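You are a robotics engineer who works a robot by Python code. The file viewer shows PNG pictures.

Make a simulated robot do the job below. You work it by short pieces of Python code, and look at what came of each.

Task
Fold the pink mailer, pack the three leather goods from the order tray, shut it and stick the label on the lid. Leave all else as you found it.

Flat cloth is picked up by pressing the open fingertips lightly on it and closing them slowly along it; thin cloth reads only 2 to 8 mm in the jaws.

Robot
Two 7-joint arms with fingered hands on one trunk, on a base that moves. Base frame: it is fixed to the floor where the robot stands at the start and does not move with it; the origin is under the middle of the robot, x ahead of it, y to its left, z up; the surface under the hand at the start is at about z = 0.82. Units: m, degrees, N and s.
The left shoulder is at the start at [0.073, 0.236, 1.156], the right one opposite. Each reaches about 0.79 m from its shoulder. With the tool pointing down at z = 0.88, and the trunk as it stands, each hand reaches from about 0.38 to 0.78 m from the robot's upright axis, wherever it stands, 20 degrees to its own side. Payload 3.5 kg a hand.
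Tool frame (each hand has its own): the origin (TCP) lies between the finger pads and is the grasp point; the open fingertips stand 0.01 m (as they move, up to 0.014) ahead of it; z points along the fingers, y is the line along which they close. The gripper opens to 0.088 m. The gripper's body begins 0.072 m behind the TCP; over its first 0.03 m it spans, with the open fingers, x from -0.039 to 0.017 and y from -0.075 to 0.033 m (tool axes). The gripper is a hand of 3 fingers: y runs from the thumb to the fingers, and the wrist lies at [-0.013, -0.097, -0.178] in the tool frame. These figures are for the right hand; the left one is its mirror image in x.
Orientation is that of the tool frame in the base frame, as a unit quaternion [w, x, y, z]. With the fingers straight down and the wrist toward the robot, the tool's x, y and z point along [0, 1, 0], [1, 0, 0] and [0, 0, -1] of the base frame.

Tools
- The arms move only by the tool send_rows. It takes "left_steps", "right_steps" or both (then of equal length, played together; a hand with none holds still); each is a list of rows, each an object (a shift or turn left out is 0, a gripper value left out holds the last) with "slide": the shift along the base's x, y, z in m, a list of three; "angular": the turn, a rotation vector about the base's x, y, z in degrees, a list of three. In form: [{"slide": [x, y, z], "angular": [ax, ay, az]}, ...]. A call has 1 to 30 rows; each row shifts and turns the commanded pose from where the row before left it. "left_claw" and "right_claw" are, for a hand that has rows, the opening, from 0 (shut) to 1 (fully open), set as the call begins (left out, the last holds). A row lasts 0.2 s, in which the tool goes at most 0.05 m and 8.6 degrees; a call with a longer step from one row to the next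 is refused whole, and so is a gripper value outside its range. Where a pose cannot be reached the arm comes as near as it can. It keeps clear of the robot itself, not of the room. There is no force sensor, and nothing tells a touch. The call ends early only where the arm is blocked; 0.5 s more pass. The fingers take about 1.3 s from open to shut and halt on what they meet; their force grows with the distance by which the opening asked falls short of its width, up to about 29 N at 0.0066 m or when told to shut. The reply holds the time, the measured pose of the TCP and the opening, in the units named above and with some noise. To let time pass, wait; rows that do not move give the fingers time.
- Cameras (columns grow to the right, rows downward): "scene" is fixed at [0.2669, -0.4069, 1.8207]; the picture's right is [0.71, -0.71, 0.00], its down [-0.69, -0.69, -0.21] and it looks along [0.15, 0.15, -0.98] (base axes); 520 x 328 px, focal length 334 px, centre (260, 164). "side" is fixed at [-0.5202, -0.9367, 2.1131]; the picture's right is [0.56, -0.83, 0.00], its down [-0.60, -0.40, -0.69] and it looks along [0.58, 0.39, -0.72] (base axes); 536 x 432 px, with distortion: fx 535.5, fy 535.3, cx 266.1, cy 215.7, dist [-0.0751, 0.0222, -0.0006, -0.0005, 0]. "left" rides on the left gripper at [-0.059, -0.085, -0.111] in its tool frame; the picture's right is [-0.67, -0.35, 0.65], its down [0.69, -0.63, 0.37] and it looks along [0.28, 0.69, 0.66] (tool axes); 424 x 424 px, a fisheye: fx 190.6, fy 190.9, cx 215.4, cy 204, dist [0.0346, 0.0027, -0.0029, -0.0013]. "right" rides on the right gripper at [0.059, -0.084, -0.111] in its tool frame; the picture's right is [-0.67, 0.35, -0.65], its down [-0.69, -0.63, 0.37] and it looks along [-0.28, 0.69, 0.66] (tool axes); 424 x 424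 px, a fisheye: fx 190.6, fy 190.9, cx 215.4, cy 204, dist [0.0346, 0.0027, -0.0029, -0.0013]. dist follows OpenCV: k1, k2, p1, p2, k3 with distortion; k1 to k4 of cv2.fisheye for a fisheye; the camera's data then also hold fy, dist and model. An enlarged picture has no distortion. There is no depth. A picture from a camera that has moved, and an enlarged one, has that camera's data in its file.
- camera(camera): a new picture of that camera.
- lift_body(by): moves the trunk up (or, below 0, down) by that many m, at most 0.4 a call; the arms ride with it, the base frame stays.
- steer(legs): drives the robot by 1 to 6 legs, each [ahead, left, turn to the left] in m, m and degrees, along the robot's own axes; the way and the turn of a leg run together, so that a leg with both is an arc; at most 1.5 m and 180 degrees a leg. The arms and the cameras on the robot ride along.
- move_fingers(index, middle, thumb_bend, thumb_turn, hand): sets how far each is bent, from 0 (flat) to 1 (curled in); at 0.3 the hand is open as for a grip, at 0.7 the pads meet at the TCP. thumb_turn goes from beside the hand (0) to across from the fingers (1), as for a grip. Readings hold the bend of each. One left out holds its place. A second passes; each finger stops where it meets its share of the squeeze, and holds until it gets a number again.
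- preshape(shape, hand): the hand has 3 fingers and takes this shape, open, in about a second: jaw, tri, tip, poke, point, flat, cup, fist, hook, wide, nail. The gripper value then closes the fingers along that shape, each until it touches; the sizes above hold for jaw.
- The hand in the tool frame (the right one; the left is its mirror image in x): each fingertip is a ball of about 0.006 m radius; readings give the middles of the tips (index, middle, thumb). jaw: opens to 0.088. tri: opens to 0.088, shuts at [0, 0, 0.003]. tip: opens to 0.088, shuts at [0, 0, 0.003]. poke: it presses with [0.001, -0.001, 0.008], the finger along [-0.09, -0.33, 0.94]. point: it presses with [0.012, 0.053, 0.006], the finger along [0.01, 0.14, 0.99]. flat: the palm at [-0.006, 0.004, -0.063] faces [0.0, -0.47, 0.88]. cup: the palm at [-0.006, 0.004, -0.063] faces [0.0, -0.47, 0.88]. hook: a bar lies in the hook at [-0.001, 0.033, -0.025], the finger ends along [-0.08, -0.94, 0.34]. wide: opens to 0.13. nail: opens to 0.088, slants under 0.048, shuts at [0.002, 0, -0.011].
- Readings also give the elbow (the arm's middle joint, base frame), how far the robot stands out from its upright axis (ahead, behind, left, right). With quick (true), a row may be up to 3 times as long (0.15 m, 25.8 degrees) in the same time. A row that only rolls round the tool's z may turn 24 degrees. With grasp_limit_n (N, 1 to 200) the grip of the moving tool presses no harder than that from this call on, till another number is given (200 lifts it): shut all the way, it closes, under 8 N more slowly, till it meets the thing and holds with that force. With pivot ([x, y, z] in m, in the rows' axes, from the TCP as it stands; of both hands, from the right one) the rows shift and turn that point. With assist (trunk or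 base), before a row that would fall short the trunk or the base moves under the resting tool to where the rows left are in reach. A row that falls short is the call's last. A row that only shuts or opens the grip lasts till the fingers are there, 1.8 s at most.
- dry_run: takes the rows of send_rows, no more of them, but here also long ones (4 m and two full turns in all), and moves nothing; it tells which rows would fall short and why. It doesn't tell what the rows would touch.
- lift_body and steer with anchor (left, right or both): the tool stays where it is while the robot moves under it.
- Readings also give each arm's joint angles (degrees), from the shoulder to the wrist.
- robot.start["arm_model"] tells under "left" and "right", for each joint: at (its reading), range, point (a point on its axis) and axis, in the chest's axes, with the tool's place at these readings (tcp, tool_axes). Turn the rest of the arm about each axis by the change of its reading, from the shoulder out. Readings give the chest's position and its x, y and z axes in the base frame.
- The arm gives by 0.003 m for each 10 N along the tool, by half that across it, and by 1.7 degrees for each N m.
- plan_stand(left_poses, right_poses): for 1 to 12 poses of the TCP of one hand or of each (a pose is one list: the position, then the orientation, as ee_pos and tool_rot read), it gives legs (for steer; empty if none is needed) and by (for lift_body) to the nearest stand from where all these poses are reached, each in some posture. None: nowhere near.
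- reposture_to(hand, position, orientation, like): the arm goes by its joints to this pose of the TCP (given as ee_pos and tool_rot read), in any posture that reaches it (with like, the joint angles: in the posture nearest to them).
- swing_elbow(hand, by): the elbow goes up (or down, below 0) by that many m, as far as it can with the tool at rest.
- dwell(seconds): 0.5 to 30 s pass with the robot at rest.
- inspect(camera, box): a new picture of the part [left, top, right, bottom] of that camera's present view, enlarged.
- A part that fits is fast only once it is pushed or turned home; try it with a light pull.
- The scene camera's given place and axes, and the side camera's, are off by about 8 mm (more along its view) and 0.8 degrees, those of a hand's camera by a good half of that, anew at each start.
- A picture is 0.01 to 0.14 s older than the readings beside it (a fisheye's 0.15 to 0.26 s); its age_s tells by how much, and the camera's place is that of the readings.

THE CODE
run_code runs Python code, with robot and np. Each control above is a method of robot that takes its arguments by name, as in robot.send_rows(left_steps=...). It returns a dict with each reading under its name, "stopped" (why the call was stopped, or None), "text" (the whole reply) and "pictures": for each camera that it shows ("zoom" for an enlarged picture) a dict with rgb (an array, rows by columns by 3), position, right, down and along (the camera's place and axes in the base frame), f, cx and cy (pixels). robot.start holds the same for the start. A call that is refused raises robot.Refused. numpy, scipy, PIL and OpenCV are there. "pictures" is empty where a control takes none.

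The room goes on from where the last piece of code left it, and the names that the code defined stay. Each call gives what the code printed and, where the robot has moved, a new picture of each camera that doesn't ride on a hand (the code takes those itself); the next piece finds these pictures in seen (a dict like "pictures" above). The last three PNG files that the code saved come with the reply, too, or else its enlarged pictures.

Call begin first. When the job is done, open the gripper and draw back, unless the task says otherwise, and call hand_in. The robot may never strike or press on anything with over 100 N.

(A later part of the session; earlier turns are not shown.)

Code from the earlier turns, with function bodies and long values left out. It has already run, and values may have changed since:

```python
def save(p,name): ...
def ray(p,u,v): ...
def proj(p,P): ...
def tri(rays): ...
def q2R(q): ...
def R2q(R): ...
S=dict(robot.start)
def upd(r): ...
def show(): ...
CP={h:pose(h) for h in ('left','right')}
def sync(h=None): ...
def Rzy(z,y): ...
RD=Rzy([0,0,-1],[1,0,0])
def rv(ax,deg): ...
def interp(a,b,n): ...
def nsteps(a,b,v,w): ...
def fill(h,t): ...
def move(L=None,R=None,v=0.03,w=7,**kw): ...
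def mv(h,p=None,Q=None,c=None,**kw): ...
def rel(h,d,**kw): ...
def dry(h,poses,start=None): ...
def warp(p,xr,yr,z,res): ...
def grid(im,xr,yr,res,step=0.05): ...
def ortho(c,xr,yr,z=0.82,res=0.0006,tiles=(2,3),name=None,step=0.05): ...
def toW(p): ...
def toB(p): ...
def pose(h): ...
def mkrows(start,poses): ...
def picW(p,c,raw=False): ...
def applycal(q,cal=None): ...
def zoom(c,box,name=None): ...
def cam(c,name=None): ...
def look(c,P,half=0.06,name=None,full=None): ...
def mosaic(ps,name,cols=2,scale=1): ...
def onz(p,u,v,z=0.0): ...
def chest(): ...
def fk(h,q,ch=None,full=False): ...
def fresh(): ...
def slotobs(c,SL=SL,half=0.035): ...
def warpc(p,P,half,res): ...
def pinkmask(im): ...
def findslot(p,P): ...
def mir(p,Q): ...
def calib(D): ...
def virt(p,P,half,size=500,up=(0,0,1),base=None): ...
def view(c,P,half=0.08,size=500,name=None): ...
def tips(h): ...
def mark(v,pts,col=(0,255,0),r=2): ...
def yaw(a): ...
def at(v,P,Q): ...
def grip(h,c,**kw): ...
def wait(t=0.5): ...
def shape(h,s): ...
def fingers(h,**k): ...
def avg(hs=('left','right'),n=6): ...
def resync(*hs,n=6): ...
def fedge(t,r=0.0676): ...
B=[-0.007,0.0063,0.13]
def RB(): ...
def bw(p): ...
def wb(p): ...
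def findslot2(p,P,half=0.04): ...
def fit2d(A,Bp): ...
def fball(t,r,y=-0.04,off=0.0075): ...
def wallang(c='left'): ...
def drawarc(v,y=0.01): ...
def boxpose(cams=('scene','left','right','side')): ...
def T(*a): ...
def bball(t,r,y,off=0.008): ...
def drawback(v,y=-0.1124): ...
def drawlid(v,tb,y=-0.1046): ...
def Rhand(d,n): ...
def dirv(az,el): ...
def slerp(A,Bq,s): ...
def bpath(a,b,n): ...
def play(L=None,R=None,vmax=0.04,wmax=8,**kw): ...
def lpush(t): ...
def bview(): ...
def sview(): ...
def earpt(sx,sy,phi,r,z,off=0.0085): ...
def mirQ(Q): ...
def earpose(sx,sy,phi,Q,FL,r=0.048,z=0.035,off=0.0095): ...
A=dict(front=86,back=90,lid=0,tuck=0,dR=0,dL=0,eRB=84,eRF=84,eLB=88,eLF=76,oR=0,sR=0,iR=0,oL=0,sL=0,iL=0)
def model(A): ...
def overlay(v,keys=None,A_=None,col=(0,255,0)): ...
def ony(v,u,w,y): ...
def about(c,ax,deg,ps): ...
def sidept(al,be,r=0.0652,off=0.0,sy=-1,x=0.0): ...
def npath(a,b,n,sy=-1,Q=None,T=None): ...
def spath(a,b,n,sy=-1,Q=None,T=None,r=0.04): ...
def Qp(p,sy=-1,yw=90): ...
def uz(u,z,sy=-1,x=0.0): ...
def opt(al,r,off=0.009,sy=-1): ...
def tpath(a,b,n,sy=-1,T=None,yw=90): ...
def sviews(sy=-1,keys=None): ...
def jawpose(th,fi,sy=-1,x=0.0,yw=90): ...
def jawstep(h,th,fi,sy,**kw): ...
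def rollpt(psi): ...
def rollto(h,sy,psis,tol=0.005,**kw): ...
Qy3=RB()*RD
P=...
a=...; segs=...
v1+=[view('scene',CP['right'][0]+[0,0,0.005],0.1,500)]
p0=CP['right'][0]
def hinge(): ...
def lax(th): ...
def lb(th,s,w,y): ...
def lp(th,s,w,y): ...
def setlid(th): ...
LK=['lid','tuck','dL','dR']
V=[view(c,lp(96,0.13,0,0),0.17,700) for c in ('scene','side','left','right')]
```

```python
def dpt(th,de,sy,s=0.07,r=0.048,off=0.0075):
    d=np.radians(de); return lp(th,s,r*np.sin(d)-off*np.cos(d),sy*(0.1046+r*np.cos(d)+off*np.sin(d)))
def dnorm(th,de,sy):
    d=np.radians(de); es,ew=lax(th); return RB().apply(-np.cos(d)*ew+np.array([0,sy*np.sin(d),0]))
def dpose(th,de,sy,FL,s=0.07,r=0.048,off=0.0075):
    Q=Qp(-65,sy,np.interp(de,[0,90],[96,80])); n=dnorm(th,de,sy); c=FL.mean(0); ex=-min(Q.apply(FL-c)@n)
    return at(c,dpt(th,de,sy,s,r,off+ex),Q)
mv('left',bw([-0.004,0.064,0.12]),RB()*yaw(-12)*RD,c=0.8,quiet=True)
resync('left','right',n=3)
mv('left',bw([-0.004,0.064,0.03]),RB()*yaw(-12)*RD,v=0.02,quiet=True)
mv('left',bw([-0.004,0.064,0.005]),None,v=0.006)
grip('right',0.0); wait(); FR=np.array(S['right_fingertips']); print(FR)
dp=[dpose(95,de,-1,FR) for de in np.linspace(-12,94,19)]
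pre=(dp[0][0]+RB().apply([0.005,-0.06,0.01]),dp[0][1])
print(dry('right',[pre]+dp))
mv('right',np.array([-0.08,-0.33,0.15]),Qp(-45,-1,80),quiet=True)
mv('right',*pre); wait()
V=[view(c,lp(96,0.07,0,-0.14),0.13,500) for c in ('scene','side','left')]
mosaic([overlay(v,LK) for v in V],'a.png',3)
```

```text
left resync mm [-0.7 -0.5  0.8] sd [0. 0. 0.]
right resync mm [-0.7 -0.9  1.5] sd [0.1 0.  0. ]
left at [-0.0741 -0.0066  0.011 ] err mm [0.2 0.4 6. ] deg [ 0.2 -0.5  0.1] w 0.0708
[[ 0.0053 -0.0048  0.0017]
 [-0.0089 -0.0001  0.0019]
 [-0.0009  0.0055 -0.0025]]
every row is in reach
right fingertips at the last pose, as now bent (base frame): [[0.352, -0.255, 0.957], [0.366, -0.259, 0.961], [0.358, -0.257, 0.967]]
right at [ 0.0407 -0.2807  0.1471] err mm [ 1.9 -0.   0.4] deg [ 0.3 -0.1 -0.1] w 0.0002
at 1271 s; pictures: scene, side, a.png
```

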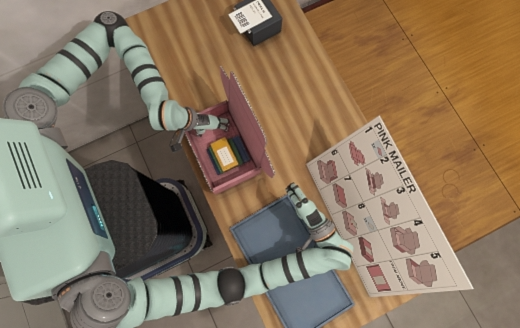

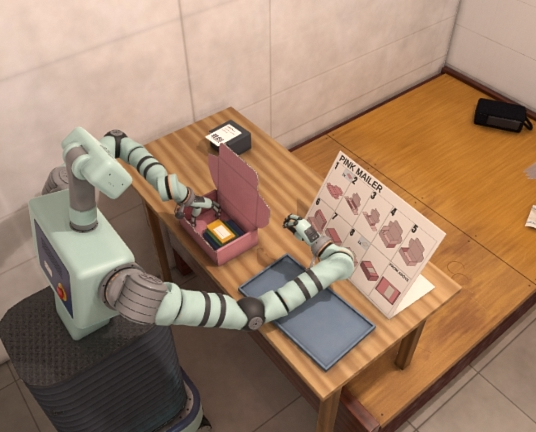

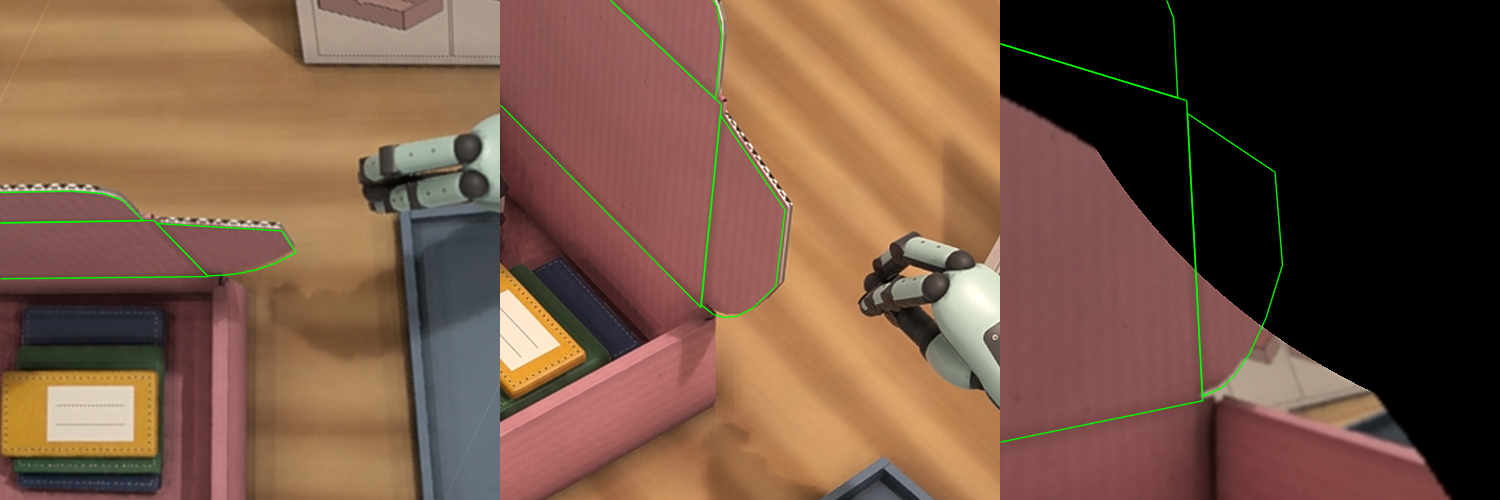

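```python
mv('right',*dp[0],v=0.012,quiet=True)
play(R=dp[1:10],vmax=0.005); wait()
A['dR']=41
V=[overlay(view(c,lp(96,0.07,0,-0.09),0.13,450),LK+['base']) for c in ('scene','side','right')]
mosaic(V,'a.png',3)
```

```text
STOPPED: stopped in row 12 (right hand): the arm was blocked; the commanded pose is now the measured one ['stopped in row 12 (right hand): the arm was blocked; the commanded pose is now the measured one']
Traceback (most recent call last):
  File "code158", line 3, in <module>
    play(R=dp[1:10],vmax=0.005); wait()
    ~~~~^^^^^^^^^^^^^^^^^^^^^^^
  File "code61", line 9, in play
    return _play(LL or None,RR or None,**kw)
  File "code44", line 17, in play
    raise RuntimeError('move ended early')
RuntimeError: move ended early
at 1276 s; pictures: scene, side
```

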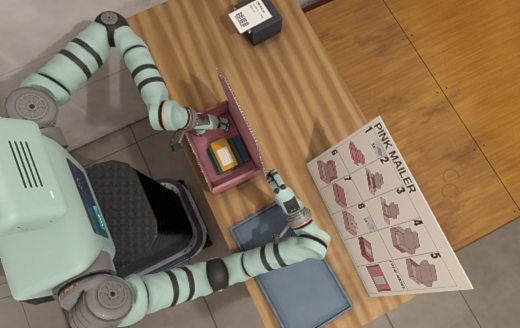

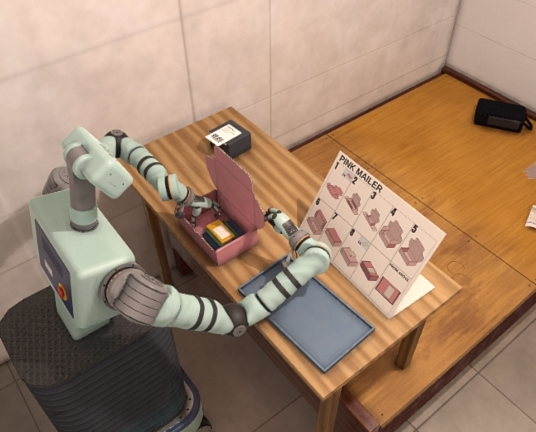

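```python
print(S['text'][:1500]); show(); print('elbow W',toW(S['right_elbow']),'tcp box',wb(pose('right')[0]))
V=[view('side',toW(S['right_elbow']),0.15,500),view('scene',toW(S['right_elbow']),0.15,500),overlay(view('scene',lp(96,0.07,0,-0.09),0.13,500),LK+['base'])]
mosaic(V,'a.png',3)
```

```text
time: 1275.8
left_ee_pos: [0.3788, -0.0818, 0.8325]
left_tool_rot: [0.001, 0.87, 0.493, 0.003]
left_gripper_width: 0.0688
left_shape: jaw
left_bend: [0.38, 0.39, 0.38, 0.98]
left_fingertips: [[-0.0054, 0.0416, 0.0032], [0.0093, 0.0405, 0.0029], [0.0001, -0.0405, 0.0031]]
left_joint angles: [73.6, 55.3, -68.0, 129.8, 68.3, -98.4, 109.6]
left_elbow: [0.3579, 0.2603, 1.0195]
right_ee_pos: [0.3864, -0.316, 0.9705]
right_tool_rot: [0.081, 0.116, 0.838, 0.527]
right_gripper_width: 0.0002
right_shape: jaw
right_bend: [0.73, 0.72, 0.78, 1.0]
right_fingertips: [[0.0044, -0.005, -0.0002], [-0.0089, -0.0001, 0.0019], [-0.0009, 0.0055, -0.0025]]
right_joint angles: [49.9, 16.8, 16.7, 76.8, 148.4, -113.6, -26.5]
right_elbow: [0.0943, -0.3947, 0.8652]
right joints allow a turn about the tool's z of: [200.0, -20.0]
trunk travel left (down, up): [-0.165, 0.29]
robot x, y, heading: [-0.089, -0.0205, -18.8]
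stands out: [0.627, 0.26, 0.472, 0.382]
chest position: [-0.0537, -0.0318, 1.0836]
chest axes: [[0.923, -0.3138, -0.2229], [0.3219, 0.9468, -0.0001], [0.2111, -0.0717, 0.9748]]
stopped in row 12 (right hand): the arm was blocked; the commanded pose is now the measured one
left [-0.0723 -0.0084  0.0125] x [0.21 0.98 0.  ] y [ 0.98 -0.21  0.  ] z [ 0.01  0.   -1.  ] w 0.0688 jaw 
   j [73.6, 55.3, -68.0, 129.8, 68.3, -98.4, 109.6] elb [0.3579, 0.2603, 1.0195]
right [ 0.01   -0.2278  0.1505] x [-1.   -0.04 -0.01] y [-0.03  0.43  0.9 ] z [-0.03  0.9  -0.43] w 0.0002 jaw 
   j [49.9, 16.8, 16.7, 76.8, 148.4, -113.6, -26.5] elb [0.0943, -0.3947, 0.8652]
t 1275.8 stopped stopped in row 12 (right hand): the arm was blocked; the commanded pose is now the measured one base [-0.089, -0.0205, -18.8] chest [-0.0537, -0.0318, 1.0836]
elbow W [-0.2415 -0.396   0.0452] tcp box [ 0.081  -0.1565  0.1505]
at 1276 s; pictures: a.png
```

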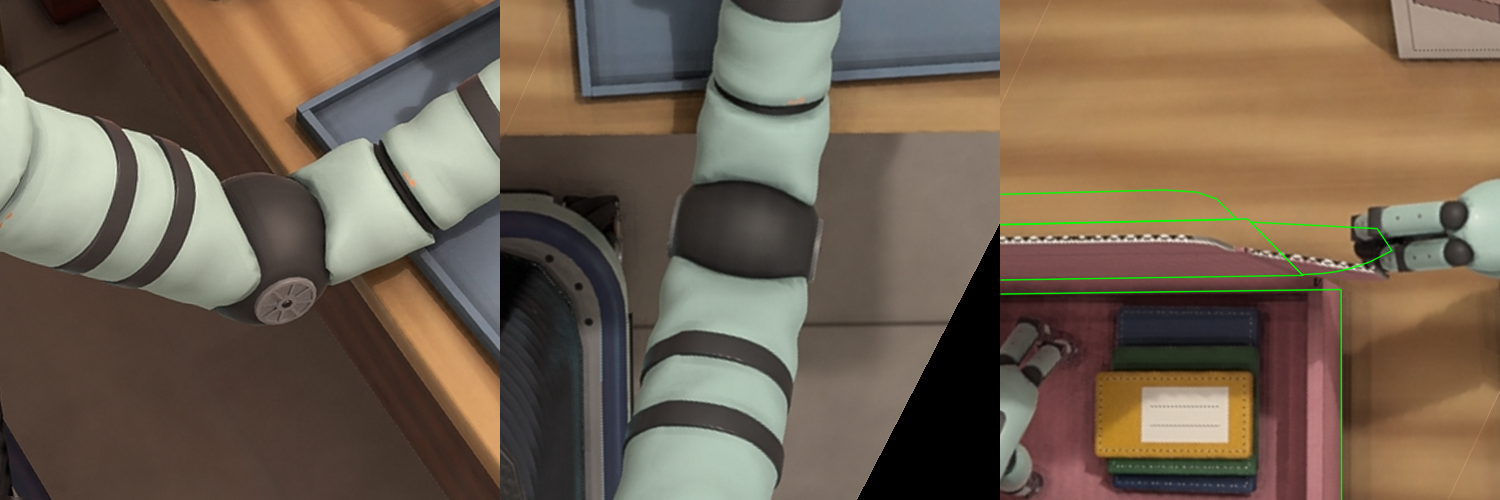

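```python
sync('right')
mv('right',CP['right'][0]+[0.0,-0.04,0.03],None,v=0.01); print(toW(S['right_elbow']))
upd(robot.swing_elbow(hand='right',by=0.15)); print(S['text'].split('\n')[-1],toW(S['right_elbow'])); sync('right')
mv('right',np.array([-0.05,-0.33,0.2]),Qp(-35,-1,60),v=0.02,w=5); print(toW(S['right_elbow']))
rel('left',[0,0,0.02],v=0.008,quiet=True); rel('left',[0,0,0.09],quiet=True)
upd(robot.lift_body(by=0.07)); print(S['text'].split('\n')[-1]); wait(); sync(); show()
```

```text
right at [ 0.0086 -0.2684  0.1844] err mm [-1.4 -0.6  3.9] deg [ 0.1 -0.  -0.2] w 0.0002
[-0.2357 -0.4261  0.0638]
chest axes: [[0.9231, -0.3137, -0.2223], [0.3219, 0.9468, 0.0006], [0.2103, -0.0721, 0.975]] [-0.2447 -0.4776  0.0809]
right at [-0.0494 -0.3298  0.1977] err mm [ 0.6  0.2 -2.3] deg [ 0.1 -0.2  0. ] w 0.0002
[-0.3415 -0.5828  0.1125]
chest axes: [[0.9385, -0.3191, -0.1321], [0.322, 0.9467, 0.0008], [0.1248, -0.0432, 0.9912]]
left [-0.0733 -0.0079  0.1901] x [0.21 0.98 0.  ] y [ 0.98 -0.21 -0.01] z [-0.01  0.01 -1.  ] w 0.0707 jaw 
   j [89.0, 59.8, -70.1, 125.5, 87.4, -93.8, 105.0] elb [0.3393, 0.2643, 1.196]
right [-0.0496 -0.331   0.2672] x [-0.87  0.5  -0.  ] y [0.41 0.71 0.57] z [ 0.29  0.49 -0.82] w 0.0002 jaw 
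   j [30.2, 64.9, -0.2, 111.0, 127.2, -63.3, -14.9] elb [-0.0896, -0.5513, 1.0479]
t 1284.8 stopped None base [-0.0892, -0.0204, -18.8] chest [-0.0815, -0.0243, 1.1577]
at 1285 s; pictures: scene, side
```

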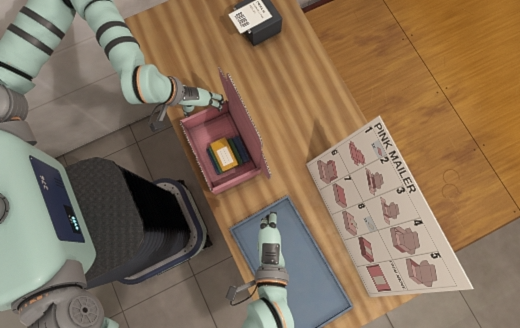

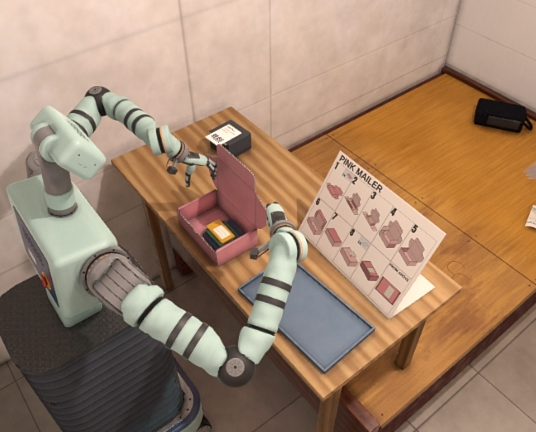

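```python
def elb(): return {h:toW(S[h+'_elbow']).round(3) for h in ('left','right')}
def elbok():
    for h,e in elb().items():
        if (e[2]<0.12 and e[0]>-0.30) or e[1]>0.455: print('ELBOW',h,e); return False
    return True
def gplay(L=None,R=None,ch=4,**kw):
    n=len(L) if L else len(R)
    for i in range(0,n,ch):
        play(L=L[i:i+ch] if L else None,R=R[i:i+ch] if R else None,quiet=(i+ch<n),**kw); kw.pop('lc',None); kw.pop('rc',None)
        if not elbok(): raise RuntimeError('elbow')
def Qd(sy,roll=45,yw=0): return RB()*yaw(-sy*yw)*rv([1,0,0],-sy*roll)*RD
def dpose(th,de,sy,FL,Q,s=0.072,r=0.047,off=0.0075):
    n=dnorm(th,de,sy); c=FL.mean(0); ex=-min(Q.apply(FL-c)@n)
    return at(c,dpt(th,de,sy,s,r,off+ex),Q)
V=[overlay(view(c,lp(96,0.07,0,-0.03),0.16,500),LK+['base','front']) for c in ('scene','side')]
mv('left',bw([-0.004,0.064,0.12]),RB()*yaw(-12)*RD,c=0.8,quiet=True)
mv('left',bw([-0.004,0.064,0.03]),RB()*yaw(-12)*RD,v=0.02,quiet=True)
mv('left',bw([-0.004,0.064,0.005]),None,v=0.006)
grip('right',0.85); wait(); FR=np.array(S['right_fingertips'][:2]); print(FR)
dp=[dpose(94,de,-1,FR,Qd(-1,45,5)) for de in np.linspace(-14,94,19)]
pre=(dp[0][0]+RB().apply([0.0,-0.05,0.04]),dp[0][1])
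print(dry('right',[pre]+dp).split('\n')[0])
gplay(R=interp(CP['right'],pre,10)); wait(); print(elb())
V+=[overlay(view('scene',lp(96,0.07,0,-0.14),0.13,500),LK)]
mosaic(V,'a.png',3)
```

```text
left at [-0.0725 -0.0047  0.0113] err mm [1.8 2.3 6.3] deg [-0.3 -0.7  0.1] w 0.0701
[[ 0.0055  0.0433  0.003 ]
 [-0.0086  0.043   0.003 ]]
every row is in reach
right at [-0.0135 -0.274   0.183 ] err mm [-0.5  0.2  0.3] deg [ 0.1  0.1 -0.3] w 0.0735
{'left': array([-0.23 ,  0.3  ,  0.259]), 'right': array([-0.324, -0.591,  0.259])}
at 1295 s; pictures: scene, side, a.png
```

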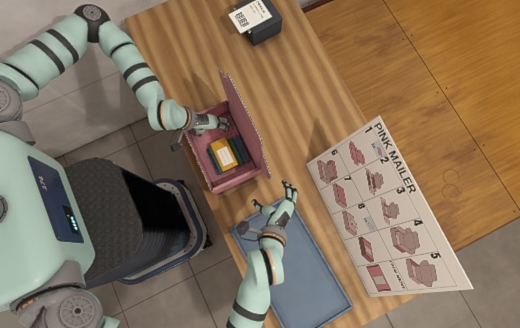

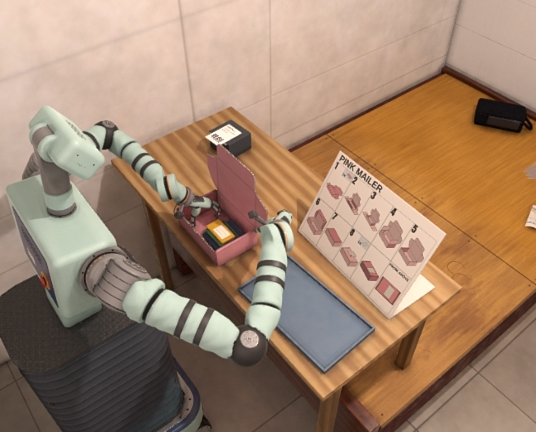

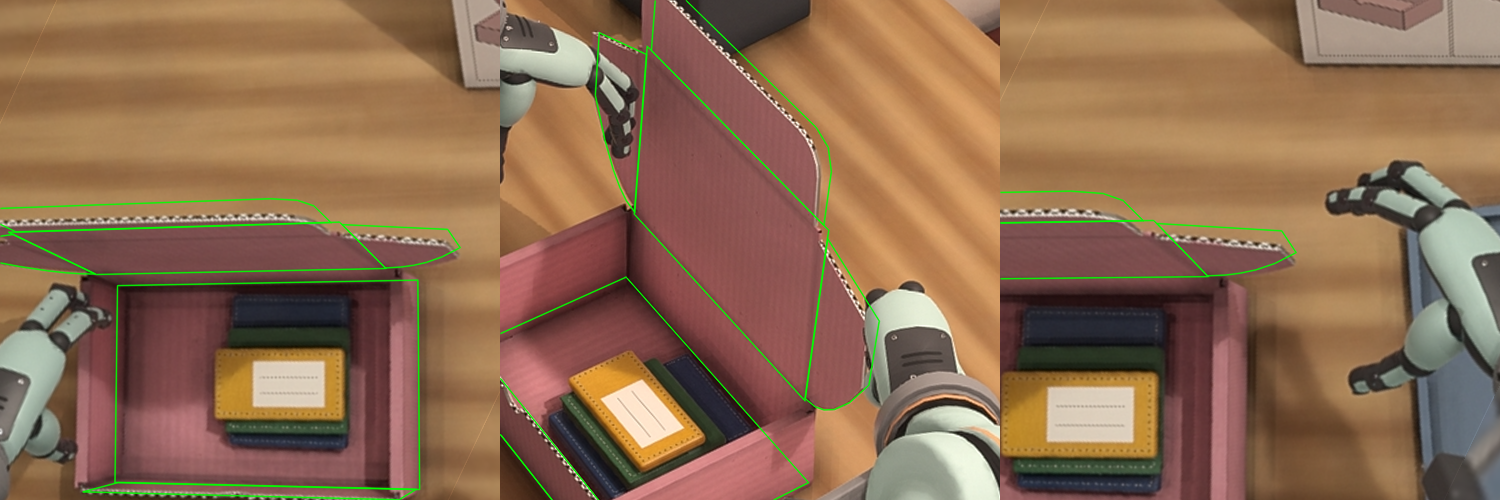

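```python
setlid(93)
dp=[dpose(93,de,-1,FR,Qd(-1,45,5),s=0.066,r=0.048) for de in np.linspace(-14,94,19)]
gplay(R=interp(CP['right'],dp[0],5))
gplay(R=dp[1:11],vmax=0.005); wait(); print(wb(tips('right')).round(4))
A['dR']=46
V=[overlay(view(c,lp(93,0.07,0,-0.09),0.13,500),LK+['base']) for c in ('scene','side','right')]
mosaic(V,'a.png',3)
```

```text
right at [-0.0164 -0.2233  0.1384] err mm [-2.3  1.8  1.3] deg [-0.1 -0.  -0.1] w 0.0735
right at [-0.0605 -0.2212  0.1396] err mm [-0.4  0.8  0. ] deg [-0.1 -0.1 -0.4] w 0.0729
[[ 0.0529 -0.1409  0.1417]
 [ 0.0542 -0.1514  0.1309]
 [-0.0343 -0.1526  0.1388]]
at 1301 s; pictures: scene, side, a.png
```

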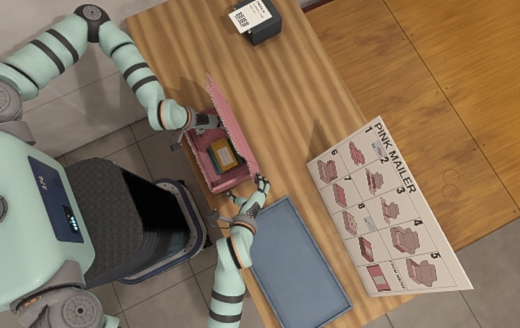

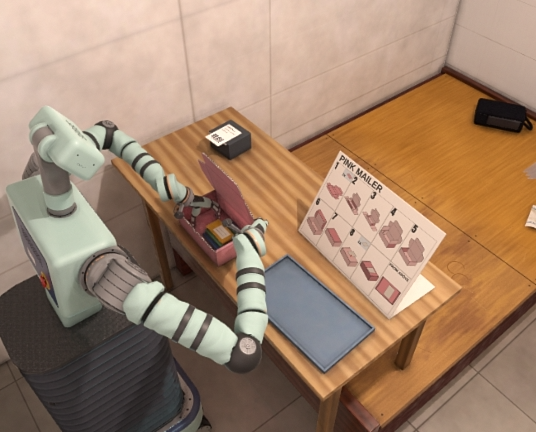

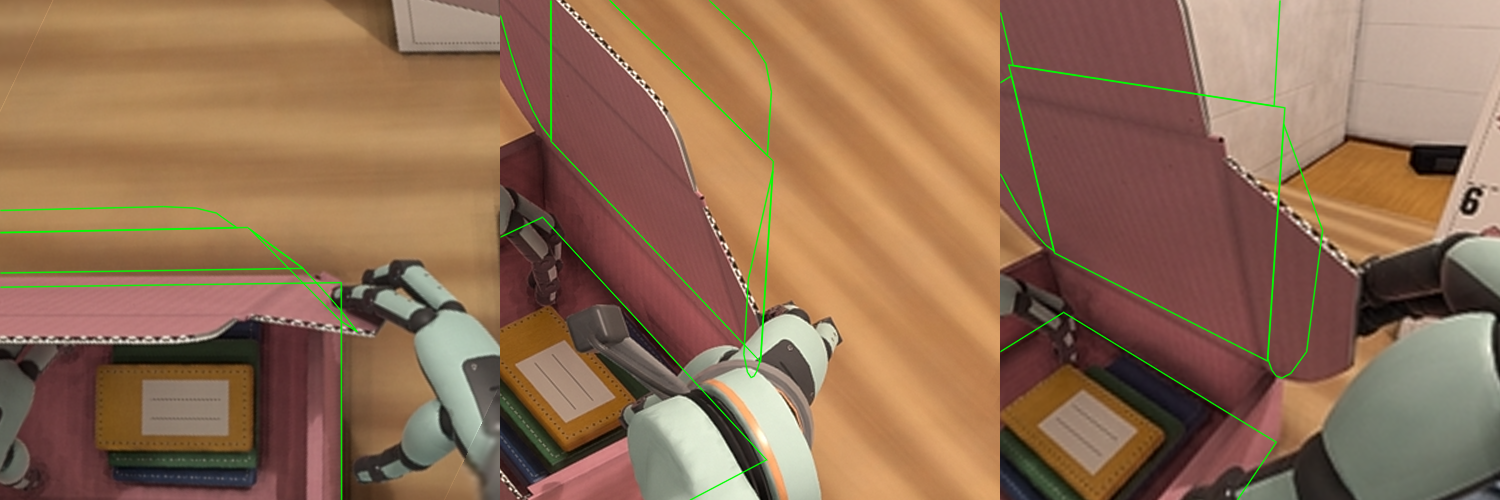

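```python
gplay(R=dp[9:1:-1],vmax=0.01); wait()
setlid(86); A['dR']=2
V=[overlay(view(c,lp(88,0.1,0,-0.09),0.13,500),LK+['base']) for c in ('scene','side','right')]
mosaic(V,'a.png',3)
def twist(th,de,sy,roll=20,s=0.098,r=0.043,lag=0.0):
    es,ew=lax(th); Q0=RB()*rv([0,1,0],th-90)*rv([1,0,0],-sy*roll)*RD
    Q=rv(RB().apply(es),sy*(de-lag))*Q0
    return at([0,0,0.003],dpt(th,de,sy,s,r,0.0),Q)
tw=[twist(88,de,-1) for de in np.linspace(0,95,20)]
print(dry('right',tw))
```

```text
right at [-0.0237 -0.2269  0.1394] err mm [0.3 1.4 1.7] deg [-0.  -0.  -0.3] w 0.0732
right hand would fall short: row 15, 16, 17, 18, 19, 20 (row 15: the arm would meet the robot's body; short by 0.005 m and 8.0 degrees; another posture of the arm reaches the last pose; with assist the robot looks for a place from which the rows are in reach)
right fingertips at the last pose, as now bent (base frame): [[0.343, -0.287, 0.988], [0.332, -0.281, 0.983], [0.374, -0.205, 0.988]]
at 1305 s; pictures: scene, side, a.png
```

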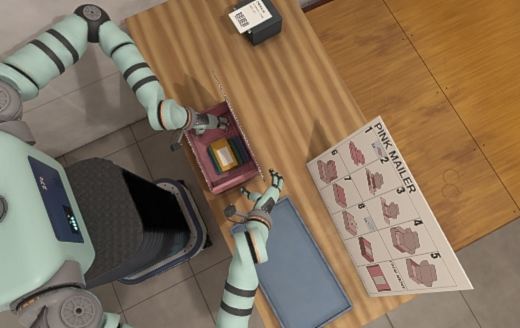

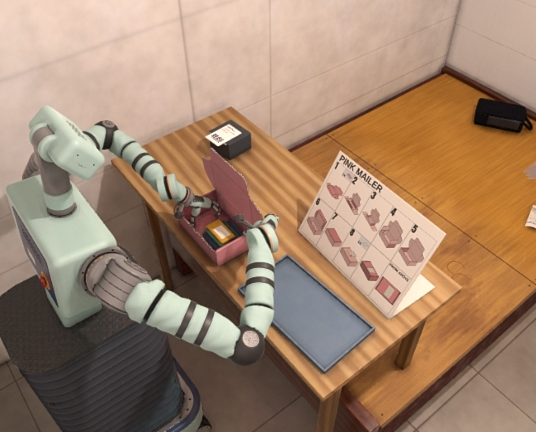

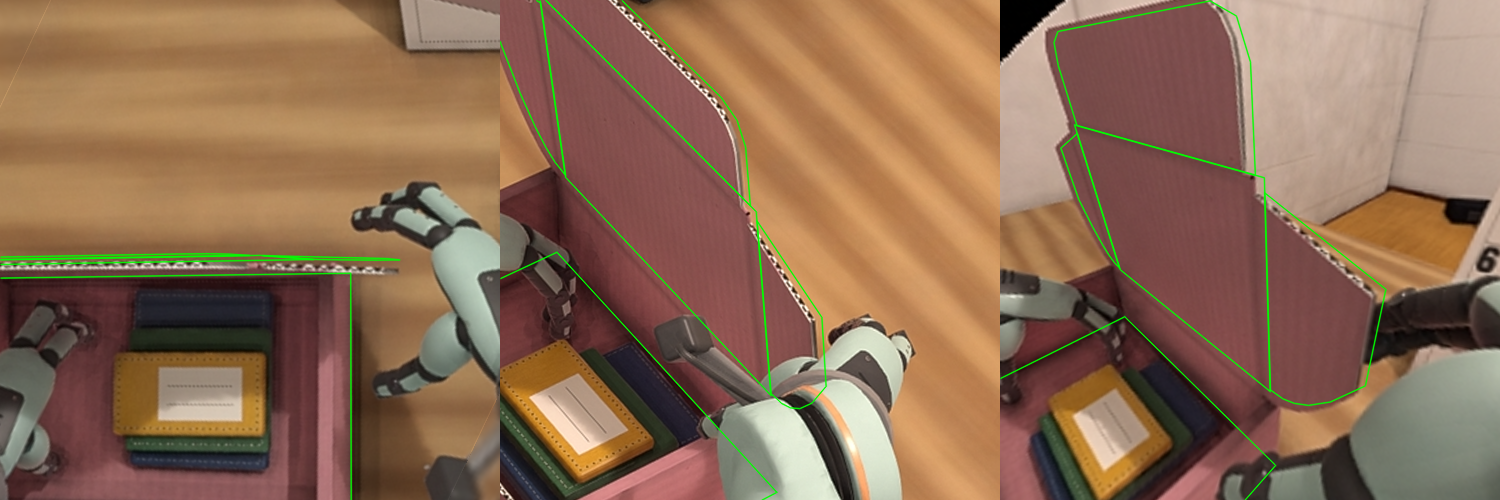

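```python
setlid(84.5)
t0=twist(84.5,4,-1)
gplay(R=interp(CP['right'],(t0[0]+RB().apply([0,-0.012,0.012]),t0[1]),7),rc=0.6)
mv('right',*t0,c=0.3,v=0.006,quiet=True)
grip('right',0.0,grasp_limit_n=22); wait(); print(S['right_fingertips'])
tw=[twist(np.interp(de,[4,30],[84.5,87]),de,-1) for de in np.linspace(4,64,16)]
gplay(R=tw[1:8],vmax=0.005,wmax=4); wait(); print(S['right_fingertips'])
setlid(87); A['dR']=32
V=[overlay(view(c,lp(88,0.1,0,-0.09),0.13,450),LK+['base']) for c in ('scene','side','right')]
gplay(R=tw[8:],vmax=0.005,wmax=4); wait(); print(S['right_fingertips'],elb())
A['dR']=64
V+=[overlay(view(c,lp(88,0.1,0,-0.09),0.13,450),LK+['base']) for c in ('scene','side','right')]
mosaic(V,'a.png',3)
```

```text
right at [-0.0084 -0.231   0.1832] err mm [-1.6  0.8  2.1] deg [-0.  -0.2 -0.1] w 0.0518
[[0.0046, 0.0036, 0.0031], [-0.0085, 0.0044, 0.0035], [0.0012, -0.0058, 0.0022]]
right at [-0.0228 -0.2123  0.1694] err mm [-0.2  0.8  0.9] deg [-0.  -0.3 -0.1] w 0.0
[[0.0046, 0.0036, 0.0031], [-0.0057, 0.0051, 0.0029], [0.001, -0.005, 0.002]]
ELBOW right [-0.294 -0.294  0.101]
Traceback (most recent call last):
  File "code164", line 11, in <module>
    gplay(R=tw[8:],vmax=0.005,wmax=4); wait(); print(S['right_fingertips'],elb())
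    ~~~~~^^^^^^^^^^^^^^^^^^^^^^^^^^^^
  File "code161", line 11, in gplay
    if not elbok(): raise RuntimeError('elbow')
                    ^^^^^^^^^^^^^^^^^^^^^^^^^^^
RuntimeError: elbow
at 1317 s; pictures: scene, side, 2632_zoom.png, 2634_zoom.png
```

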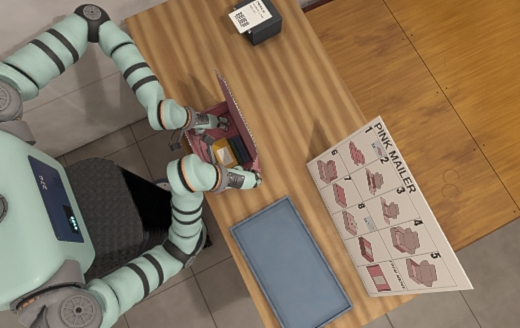

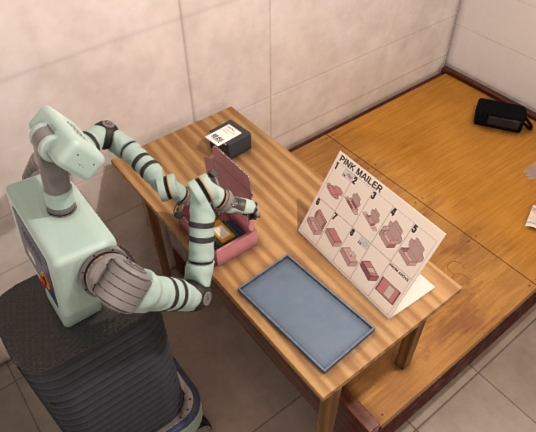

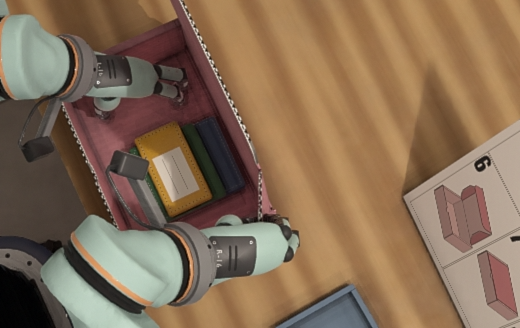

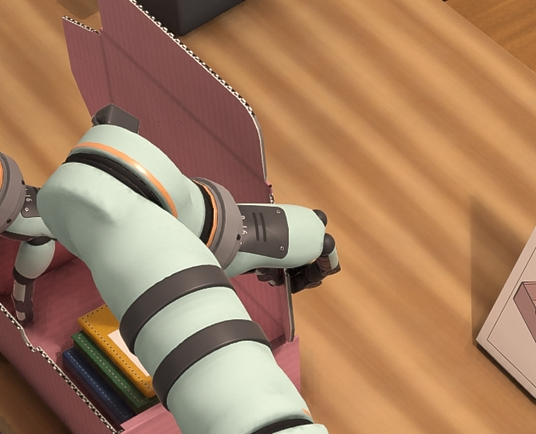

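```python
def clear(h):
    e=toW(S[h+'_elbow']); p,Q=pose(h); w=p+Q.apply([0.013 if h=='left' else -0.013,-0.097,-0.178])
    P=e+np.linspace(0,1,12)[:,None]*(w-e)
    return np.hypot(np.maximum(-0.174-P[:,0],0),np.maximum(P[:,2]-0.012,0)).min()-0.05
def elbok():
    for h,e in elb().items():
        if clear(h)<0.025 or e[1]>0.455: print('ELBOW',h,e,clear(h)); return False
    return True
print(clear('right'))
gplay(R=tw[12:15],ch=1,vmax=0.005,wmax=4); wait(); print(S['right_fingertips'],elb(),clear('right'))
A['dR']=60
V=[overlay(view(c,lp(88,0.1,0,-0.09),0.11,500),LK+['base']) for c in ('scene','side','right')]
mosaic(V,'a.png',3)
```

```text
0.09917240087360683
right at [-0.0376 -0.1963  0.1703] err mm [-0.3  1.4  2.6] deg [-0.2  0.1 -0. ] w 0.0
[[0.0046, 0.0036, 0.0031], [-0.0072, 0.0036, 0.003], [0.002, -0.0042, 0.0018]] {'left': array([-0.229,  0.302,  0.255]), 'right': array([-0.307, -0.251,  0.101])} 0.11005821443456275
at 1319 s; pictures: scene, side, a.png
```

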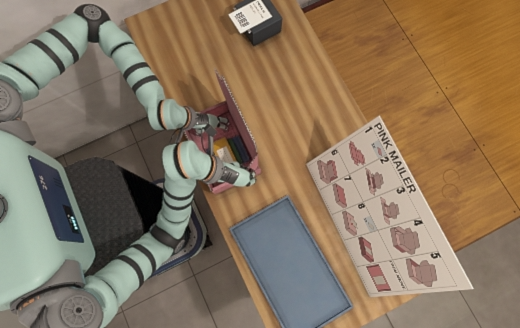

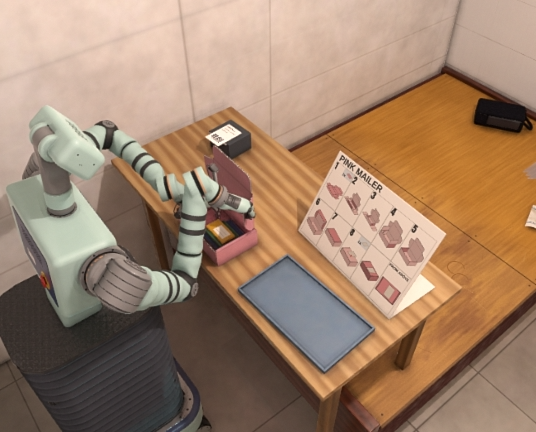

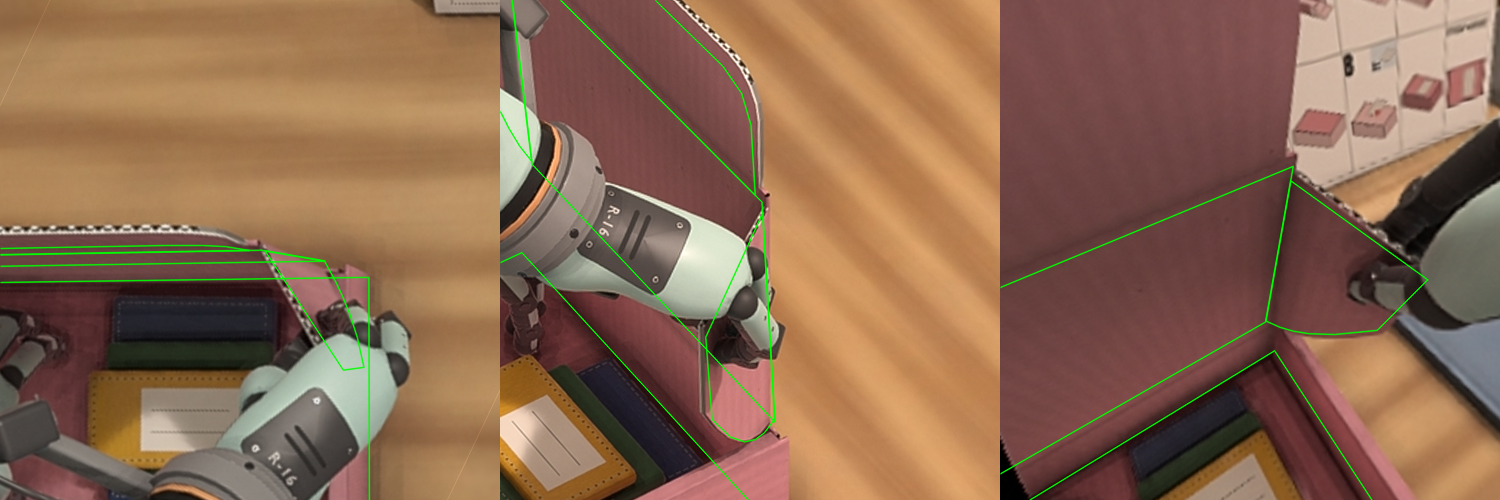

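```python
fingers('right',thumb_bend=0.4,index=0.69,middle=0.69)
FR=np.array(S['right_fingertips'][:2]); print(wb(tips('right')).round(4))
Qc=CP['right'][1]
dp=[dpose(88,de,-1,FR,Qc,s=0.098,r=0.046) for de in np.linspace(62,95,8)]
print([wb(p).round(3) for p,Q in dp],wb(CP['right'][0]))
print(dry('right',dp).split('\n')[0])
gplay(R=dp,ch=2,vmax=0.004); wait(); print(wb(tips('right')).round(4))
A['dR']=92; setlid(88)
V=[overlay(view(c,lp(88,0.1,0,-0.09),0.11,500),LK+['base']) for c in ('scene','side','right')]
mosaic(V,'a.png',3)
```

```text
right bend [0.65, 0.63, 0.47, 1.0] tips [[0.0043, 0.0114, 0.0036], [-0.0039, 0.0114, 0.0045], [-0.0038, -0.0372, 0.0018]]
[[ 0.0419 -0.1321  0.1687]
 [ 0.0357 -0.1358  0.1648]
 [ 0.0107 -0.0941  0.1659]]
[array([ 0.029, -0.124,  0.169]), array([ 0.027, -0.121,  0.169]), array([ 0.025, -0.118,  0.169]), array([ 0.024, -0.115,  0.169]), array([ 0.022, -0.112,  0.169]), array([ 0.021, -0.108,  0.169]), array([ 0.02 , -0.105,  0.169]), array([ 0.02 , -0.101,  0.169])] [ 0.0336 -0.1266  0.1677]
right hand would fall short: row 4, 5, 6, 7, 8 (row 4: the arm would meet the robot's body; short by 0.004 m and 0.0 degrees; another posture of the arm reaches the last pose; with assist the robot looks for a place from which the rows are in reach)
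STOPPED: None ["right hand out of reach, approached as far as the arm can: row 2 (row 2: the arm would meet the robot's body; short by 0.003 m and 0.0 degrees)"]
Traceback (most recent call last):
  File "code166", line 8, in <module>
    gplay(R=dp,ch=2,vmax=0.004); wait(); print(wb(tips('right')).round(4))
    ~~~~~^^^^^^^^^^^^^^^^^^^^^^
  File "code161", line 10, in gplay
    play(L=L[i:i+ch] if L else None,R=R[i:i+ch] if R else None,quiet=(i+ch<n),**kw); kw.pop('lc',None); kw.pop('rc',None)
    ~~~~^^^^^^^^^^^^^^^^^^^^^^^^^^^^^^^^^^^^^^^^^^^^^^^^^^^^^^^^^^^^^^^^^^^^^^^^^^^
  File "code61", line 9, in play
    return _play(LL or None,RR or None,**kw)
  File "code44", line 17, in play
    raise RuntimeError('move ended early')
RuntimeError: move ended early
at 1324 s; pictures: scene, side
```

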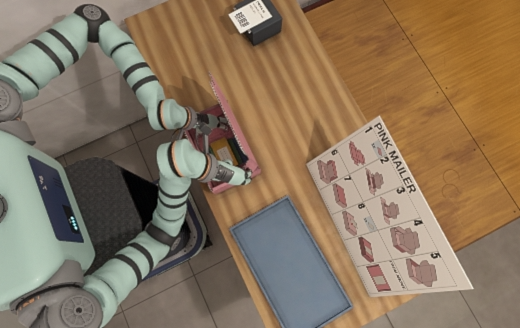

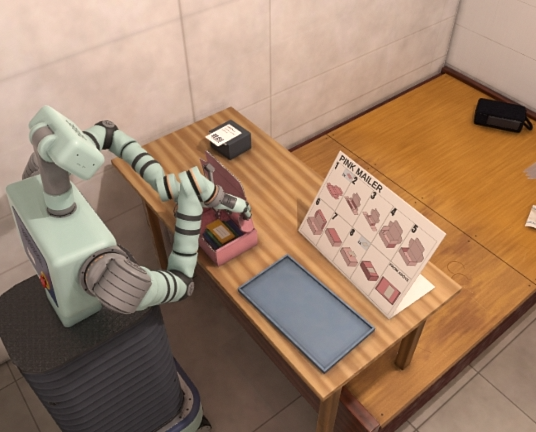

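```python
print(wb(tips('right')).round(4))
A['dR']=70; setlid(79)
V=[overlay(view(c,lp(88,0.1,0,-0.09),0.12,500),LK+['base']) for c in ('scene','side','right')]
mosaic(V,'a.png',3)
```

```text
[[ 0.0345 -0.1207  0.169 ]
 [ 0.024  -0.1262  0.1624]
 [ 0.0021 -0.0857  0.1656]]
at 1324 s; pictures: a.png
```

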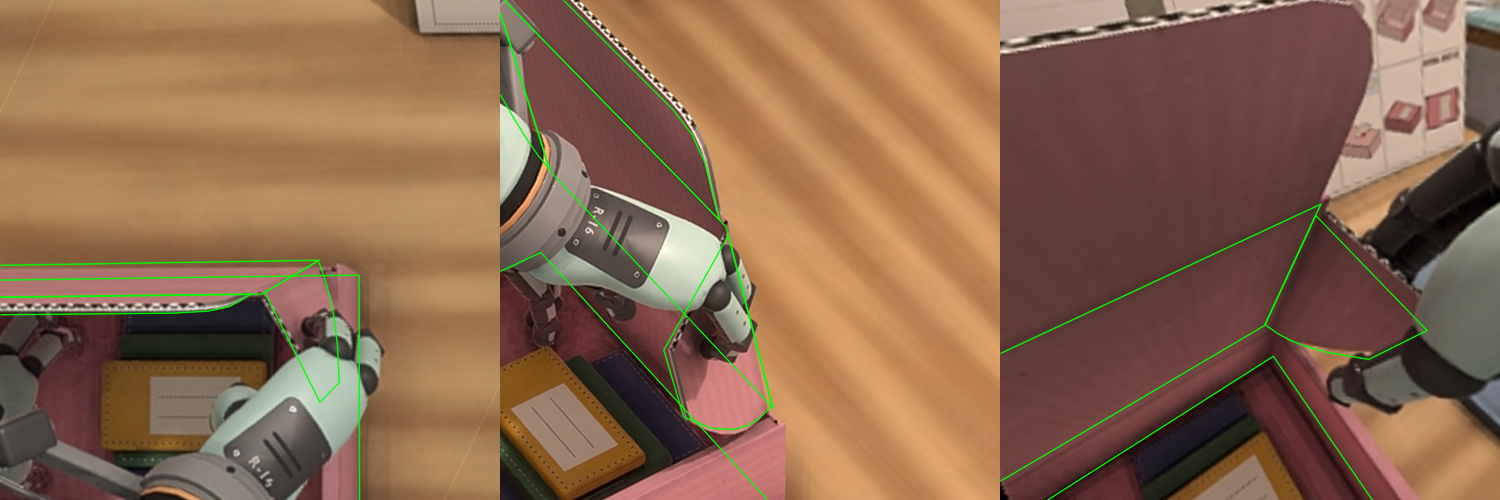

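```python
FR=np.array(S['right_fingertips'][:2]); c=FR.mean(0)
Q1=twist(87,30,-1)[1]
t1=at(c,bw([0.052,-0.150,0.175]),Q1)
gplay(R=interp(CP['right'],t1,7),vmax=0.008,wmax=6)
t2=at(c,bw([0.05,-0.185,0.20]),Qd(-1,40,-5))
gplay(R=interp(CP['right'],t2,6),vmax=0.012,wmax=6)
grip('right',0.6,grasp_limit_n=200); wait(); print(elb())
A['dR']=46; setlid(86)
V=[overlay(view(c,lp(88,0.1,0,-0.09),0.12,500),LK+['base']) for c in ('scene','side','right')]
mosaic(V,'a.png',3)
```

```text
right at [-0.0261 -0.2177  0.1781] err mm [ 0.7  0.2 -1.2] deg [ 0.3 -0.1  0.1] w 0.0311
right at [-0.0298 -0.2583  0.2048] err mm [-0.2 -0.4  0.7] deg [ 0.3 -0.3 -0.1] w 0.0311
{'left': array([-0.229,  0.302,  0.255]), 'right': array([-0.307, -0.441,  0.108])}
at 1331 s; pictures: scene, side, a.png
```

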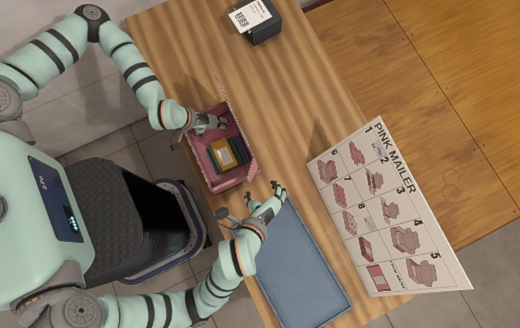

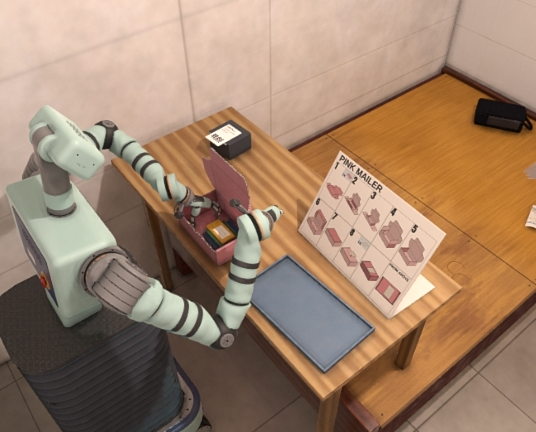

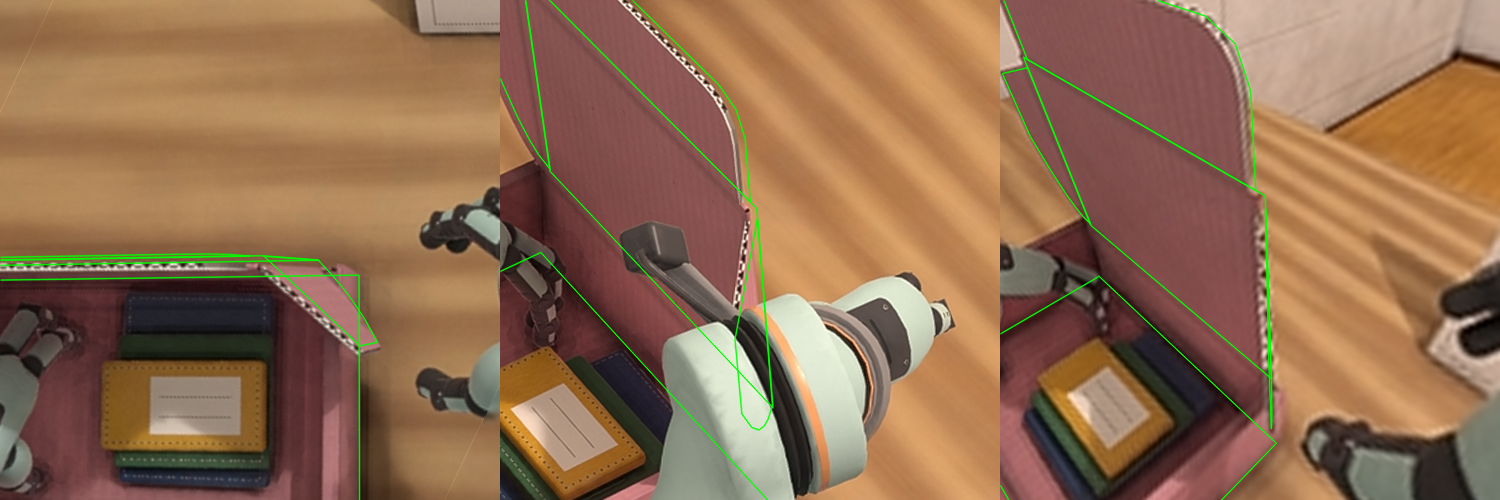

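```python
upd(robot.swing_elbow(hand='right',by=0.12)); print(elb())
FR=np.array(S['right_fingertips'][:2])
Q=Qd(-1,45,8)
dp=[dpose(np.interp(de,[40,70],[84.5,86]),de,-1,FR,Q,s=0.072,r=0.051) for de in np.linspace(34,94,13)]
gplay(R=interp(CP['right'],(dp[0][0]+RB().apply([0.005,-0.02,0.015]),Q),5))
gplay(R=dp[:9],vmax=0.005); wait(); print(wb(tips('right')).round(4))
A['dR']=74; setlid(84.5)
V=[overlay(view(c,lp(88,0.1,0,-0.09),0.12,450),LK+['base']) for c in ('scene','side','right')]
mosaic(V,'a.png',3)
```

```text
{'left': array([-0.23 ,  0.299,  0.262]), 'right': array([-0.318, -0.573,  0.227])}
right at [-0.0473 -0.2519  0.1573] err mm [ 0.7 -2.6 -0.6] deg [ 0.3 -0.2  0.1] w 0.0506
right at [-0.0763 -0.2076  0.142 ] err mm [-0.  -0.8  0.2] deg [ 0.4 -0.1 -0.3] w 0.0528
[[ 0.0264 -0.1265  0.1431]
 [ 0.0265 -0.1352  0.1323]
 [-0.038  -0.1397  0.1405]]
at 1339 s; pictures: scene, side, a.png
```

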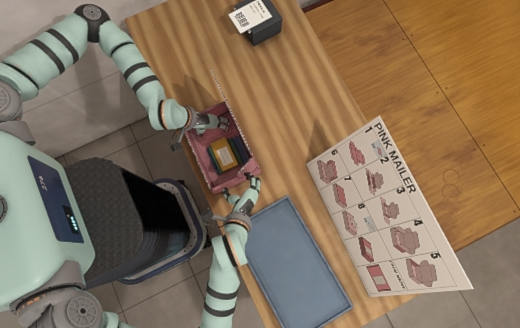

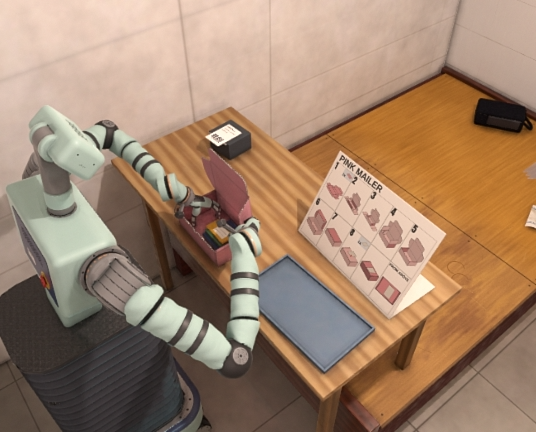

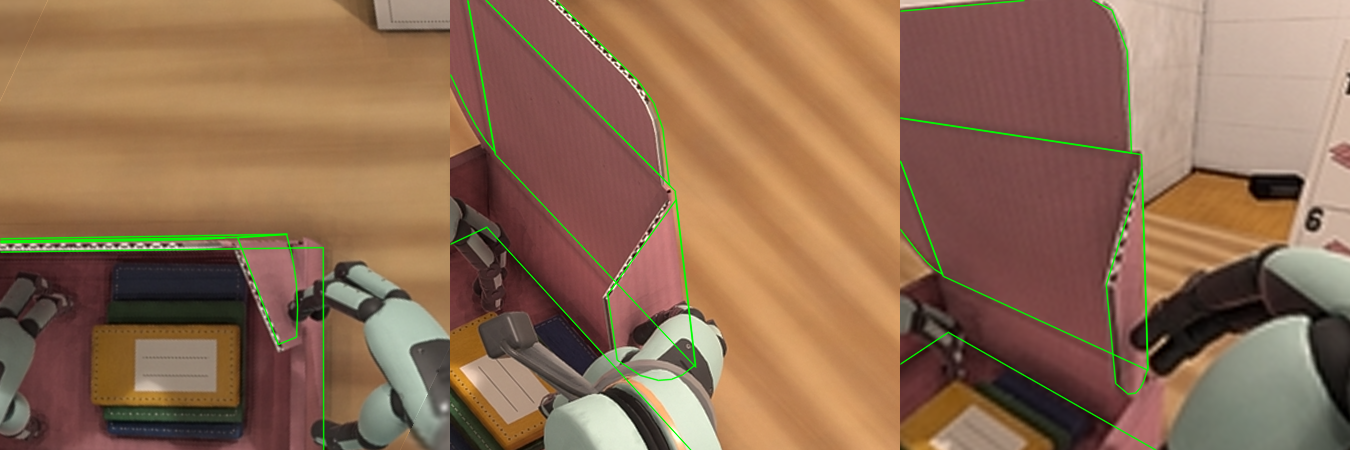

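```python
gplay(R=dp[9:],vmax=0.004); wait(); print(wb(tips('right')).round(4))
A['dR']=93; setlid(84)
V=[overlay(view(c,lp(88,0.1,0,-0.09),0.12,450),LK+['base']) for c in ('scene','side','right')]
gplay(R=dp[10:3:-1],vmax=0.008); rel('right',[0.0,-0.04,0.03],quiet=True); wait()
A['dR']=66
V+=[overlay(view(c,lp(88,0.1,0,-0.09),0.12,450),LK+['base']) for c in ('scene','side','right')]
mosaic(V,'a.png',3)
```

```text
right at [-0.0815 -0.1907  0.1421] err mm [ 0.7 -0.8  0.7] deg [ 0.4 -0.1 -0.3] w 0.0514
[[ 0.0212 -0.1101  0.1432]
 [ 0.0213 -0.1187  0.1324]
 [-0.0432 -0.1234  0.1405]]
right at [-0.066 -0.223  0.142] err mm [ 0.4 -2.7 -0. ] deg [ 0.4 -0.2 -0. ] w 0.0516
at 1345 s; pictures: scene, side, a.png
```

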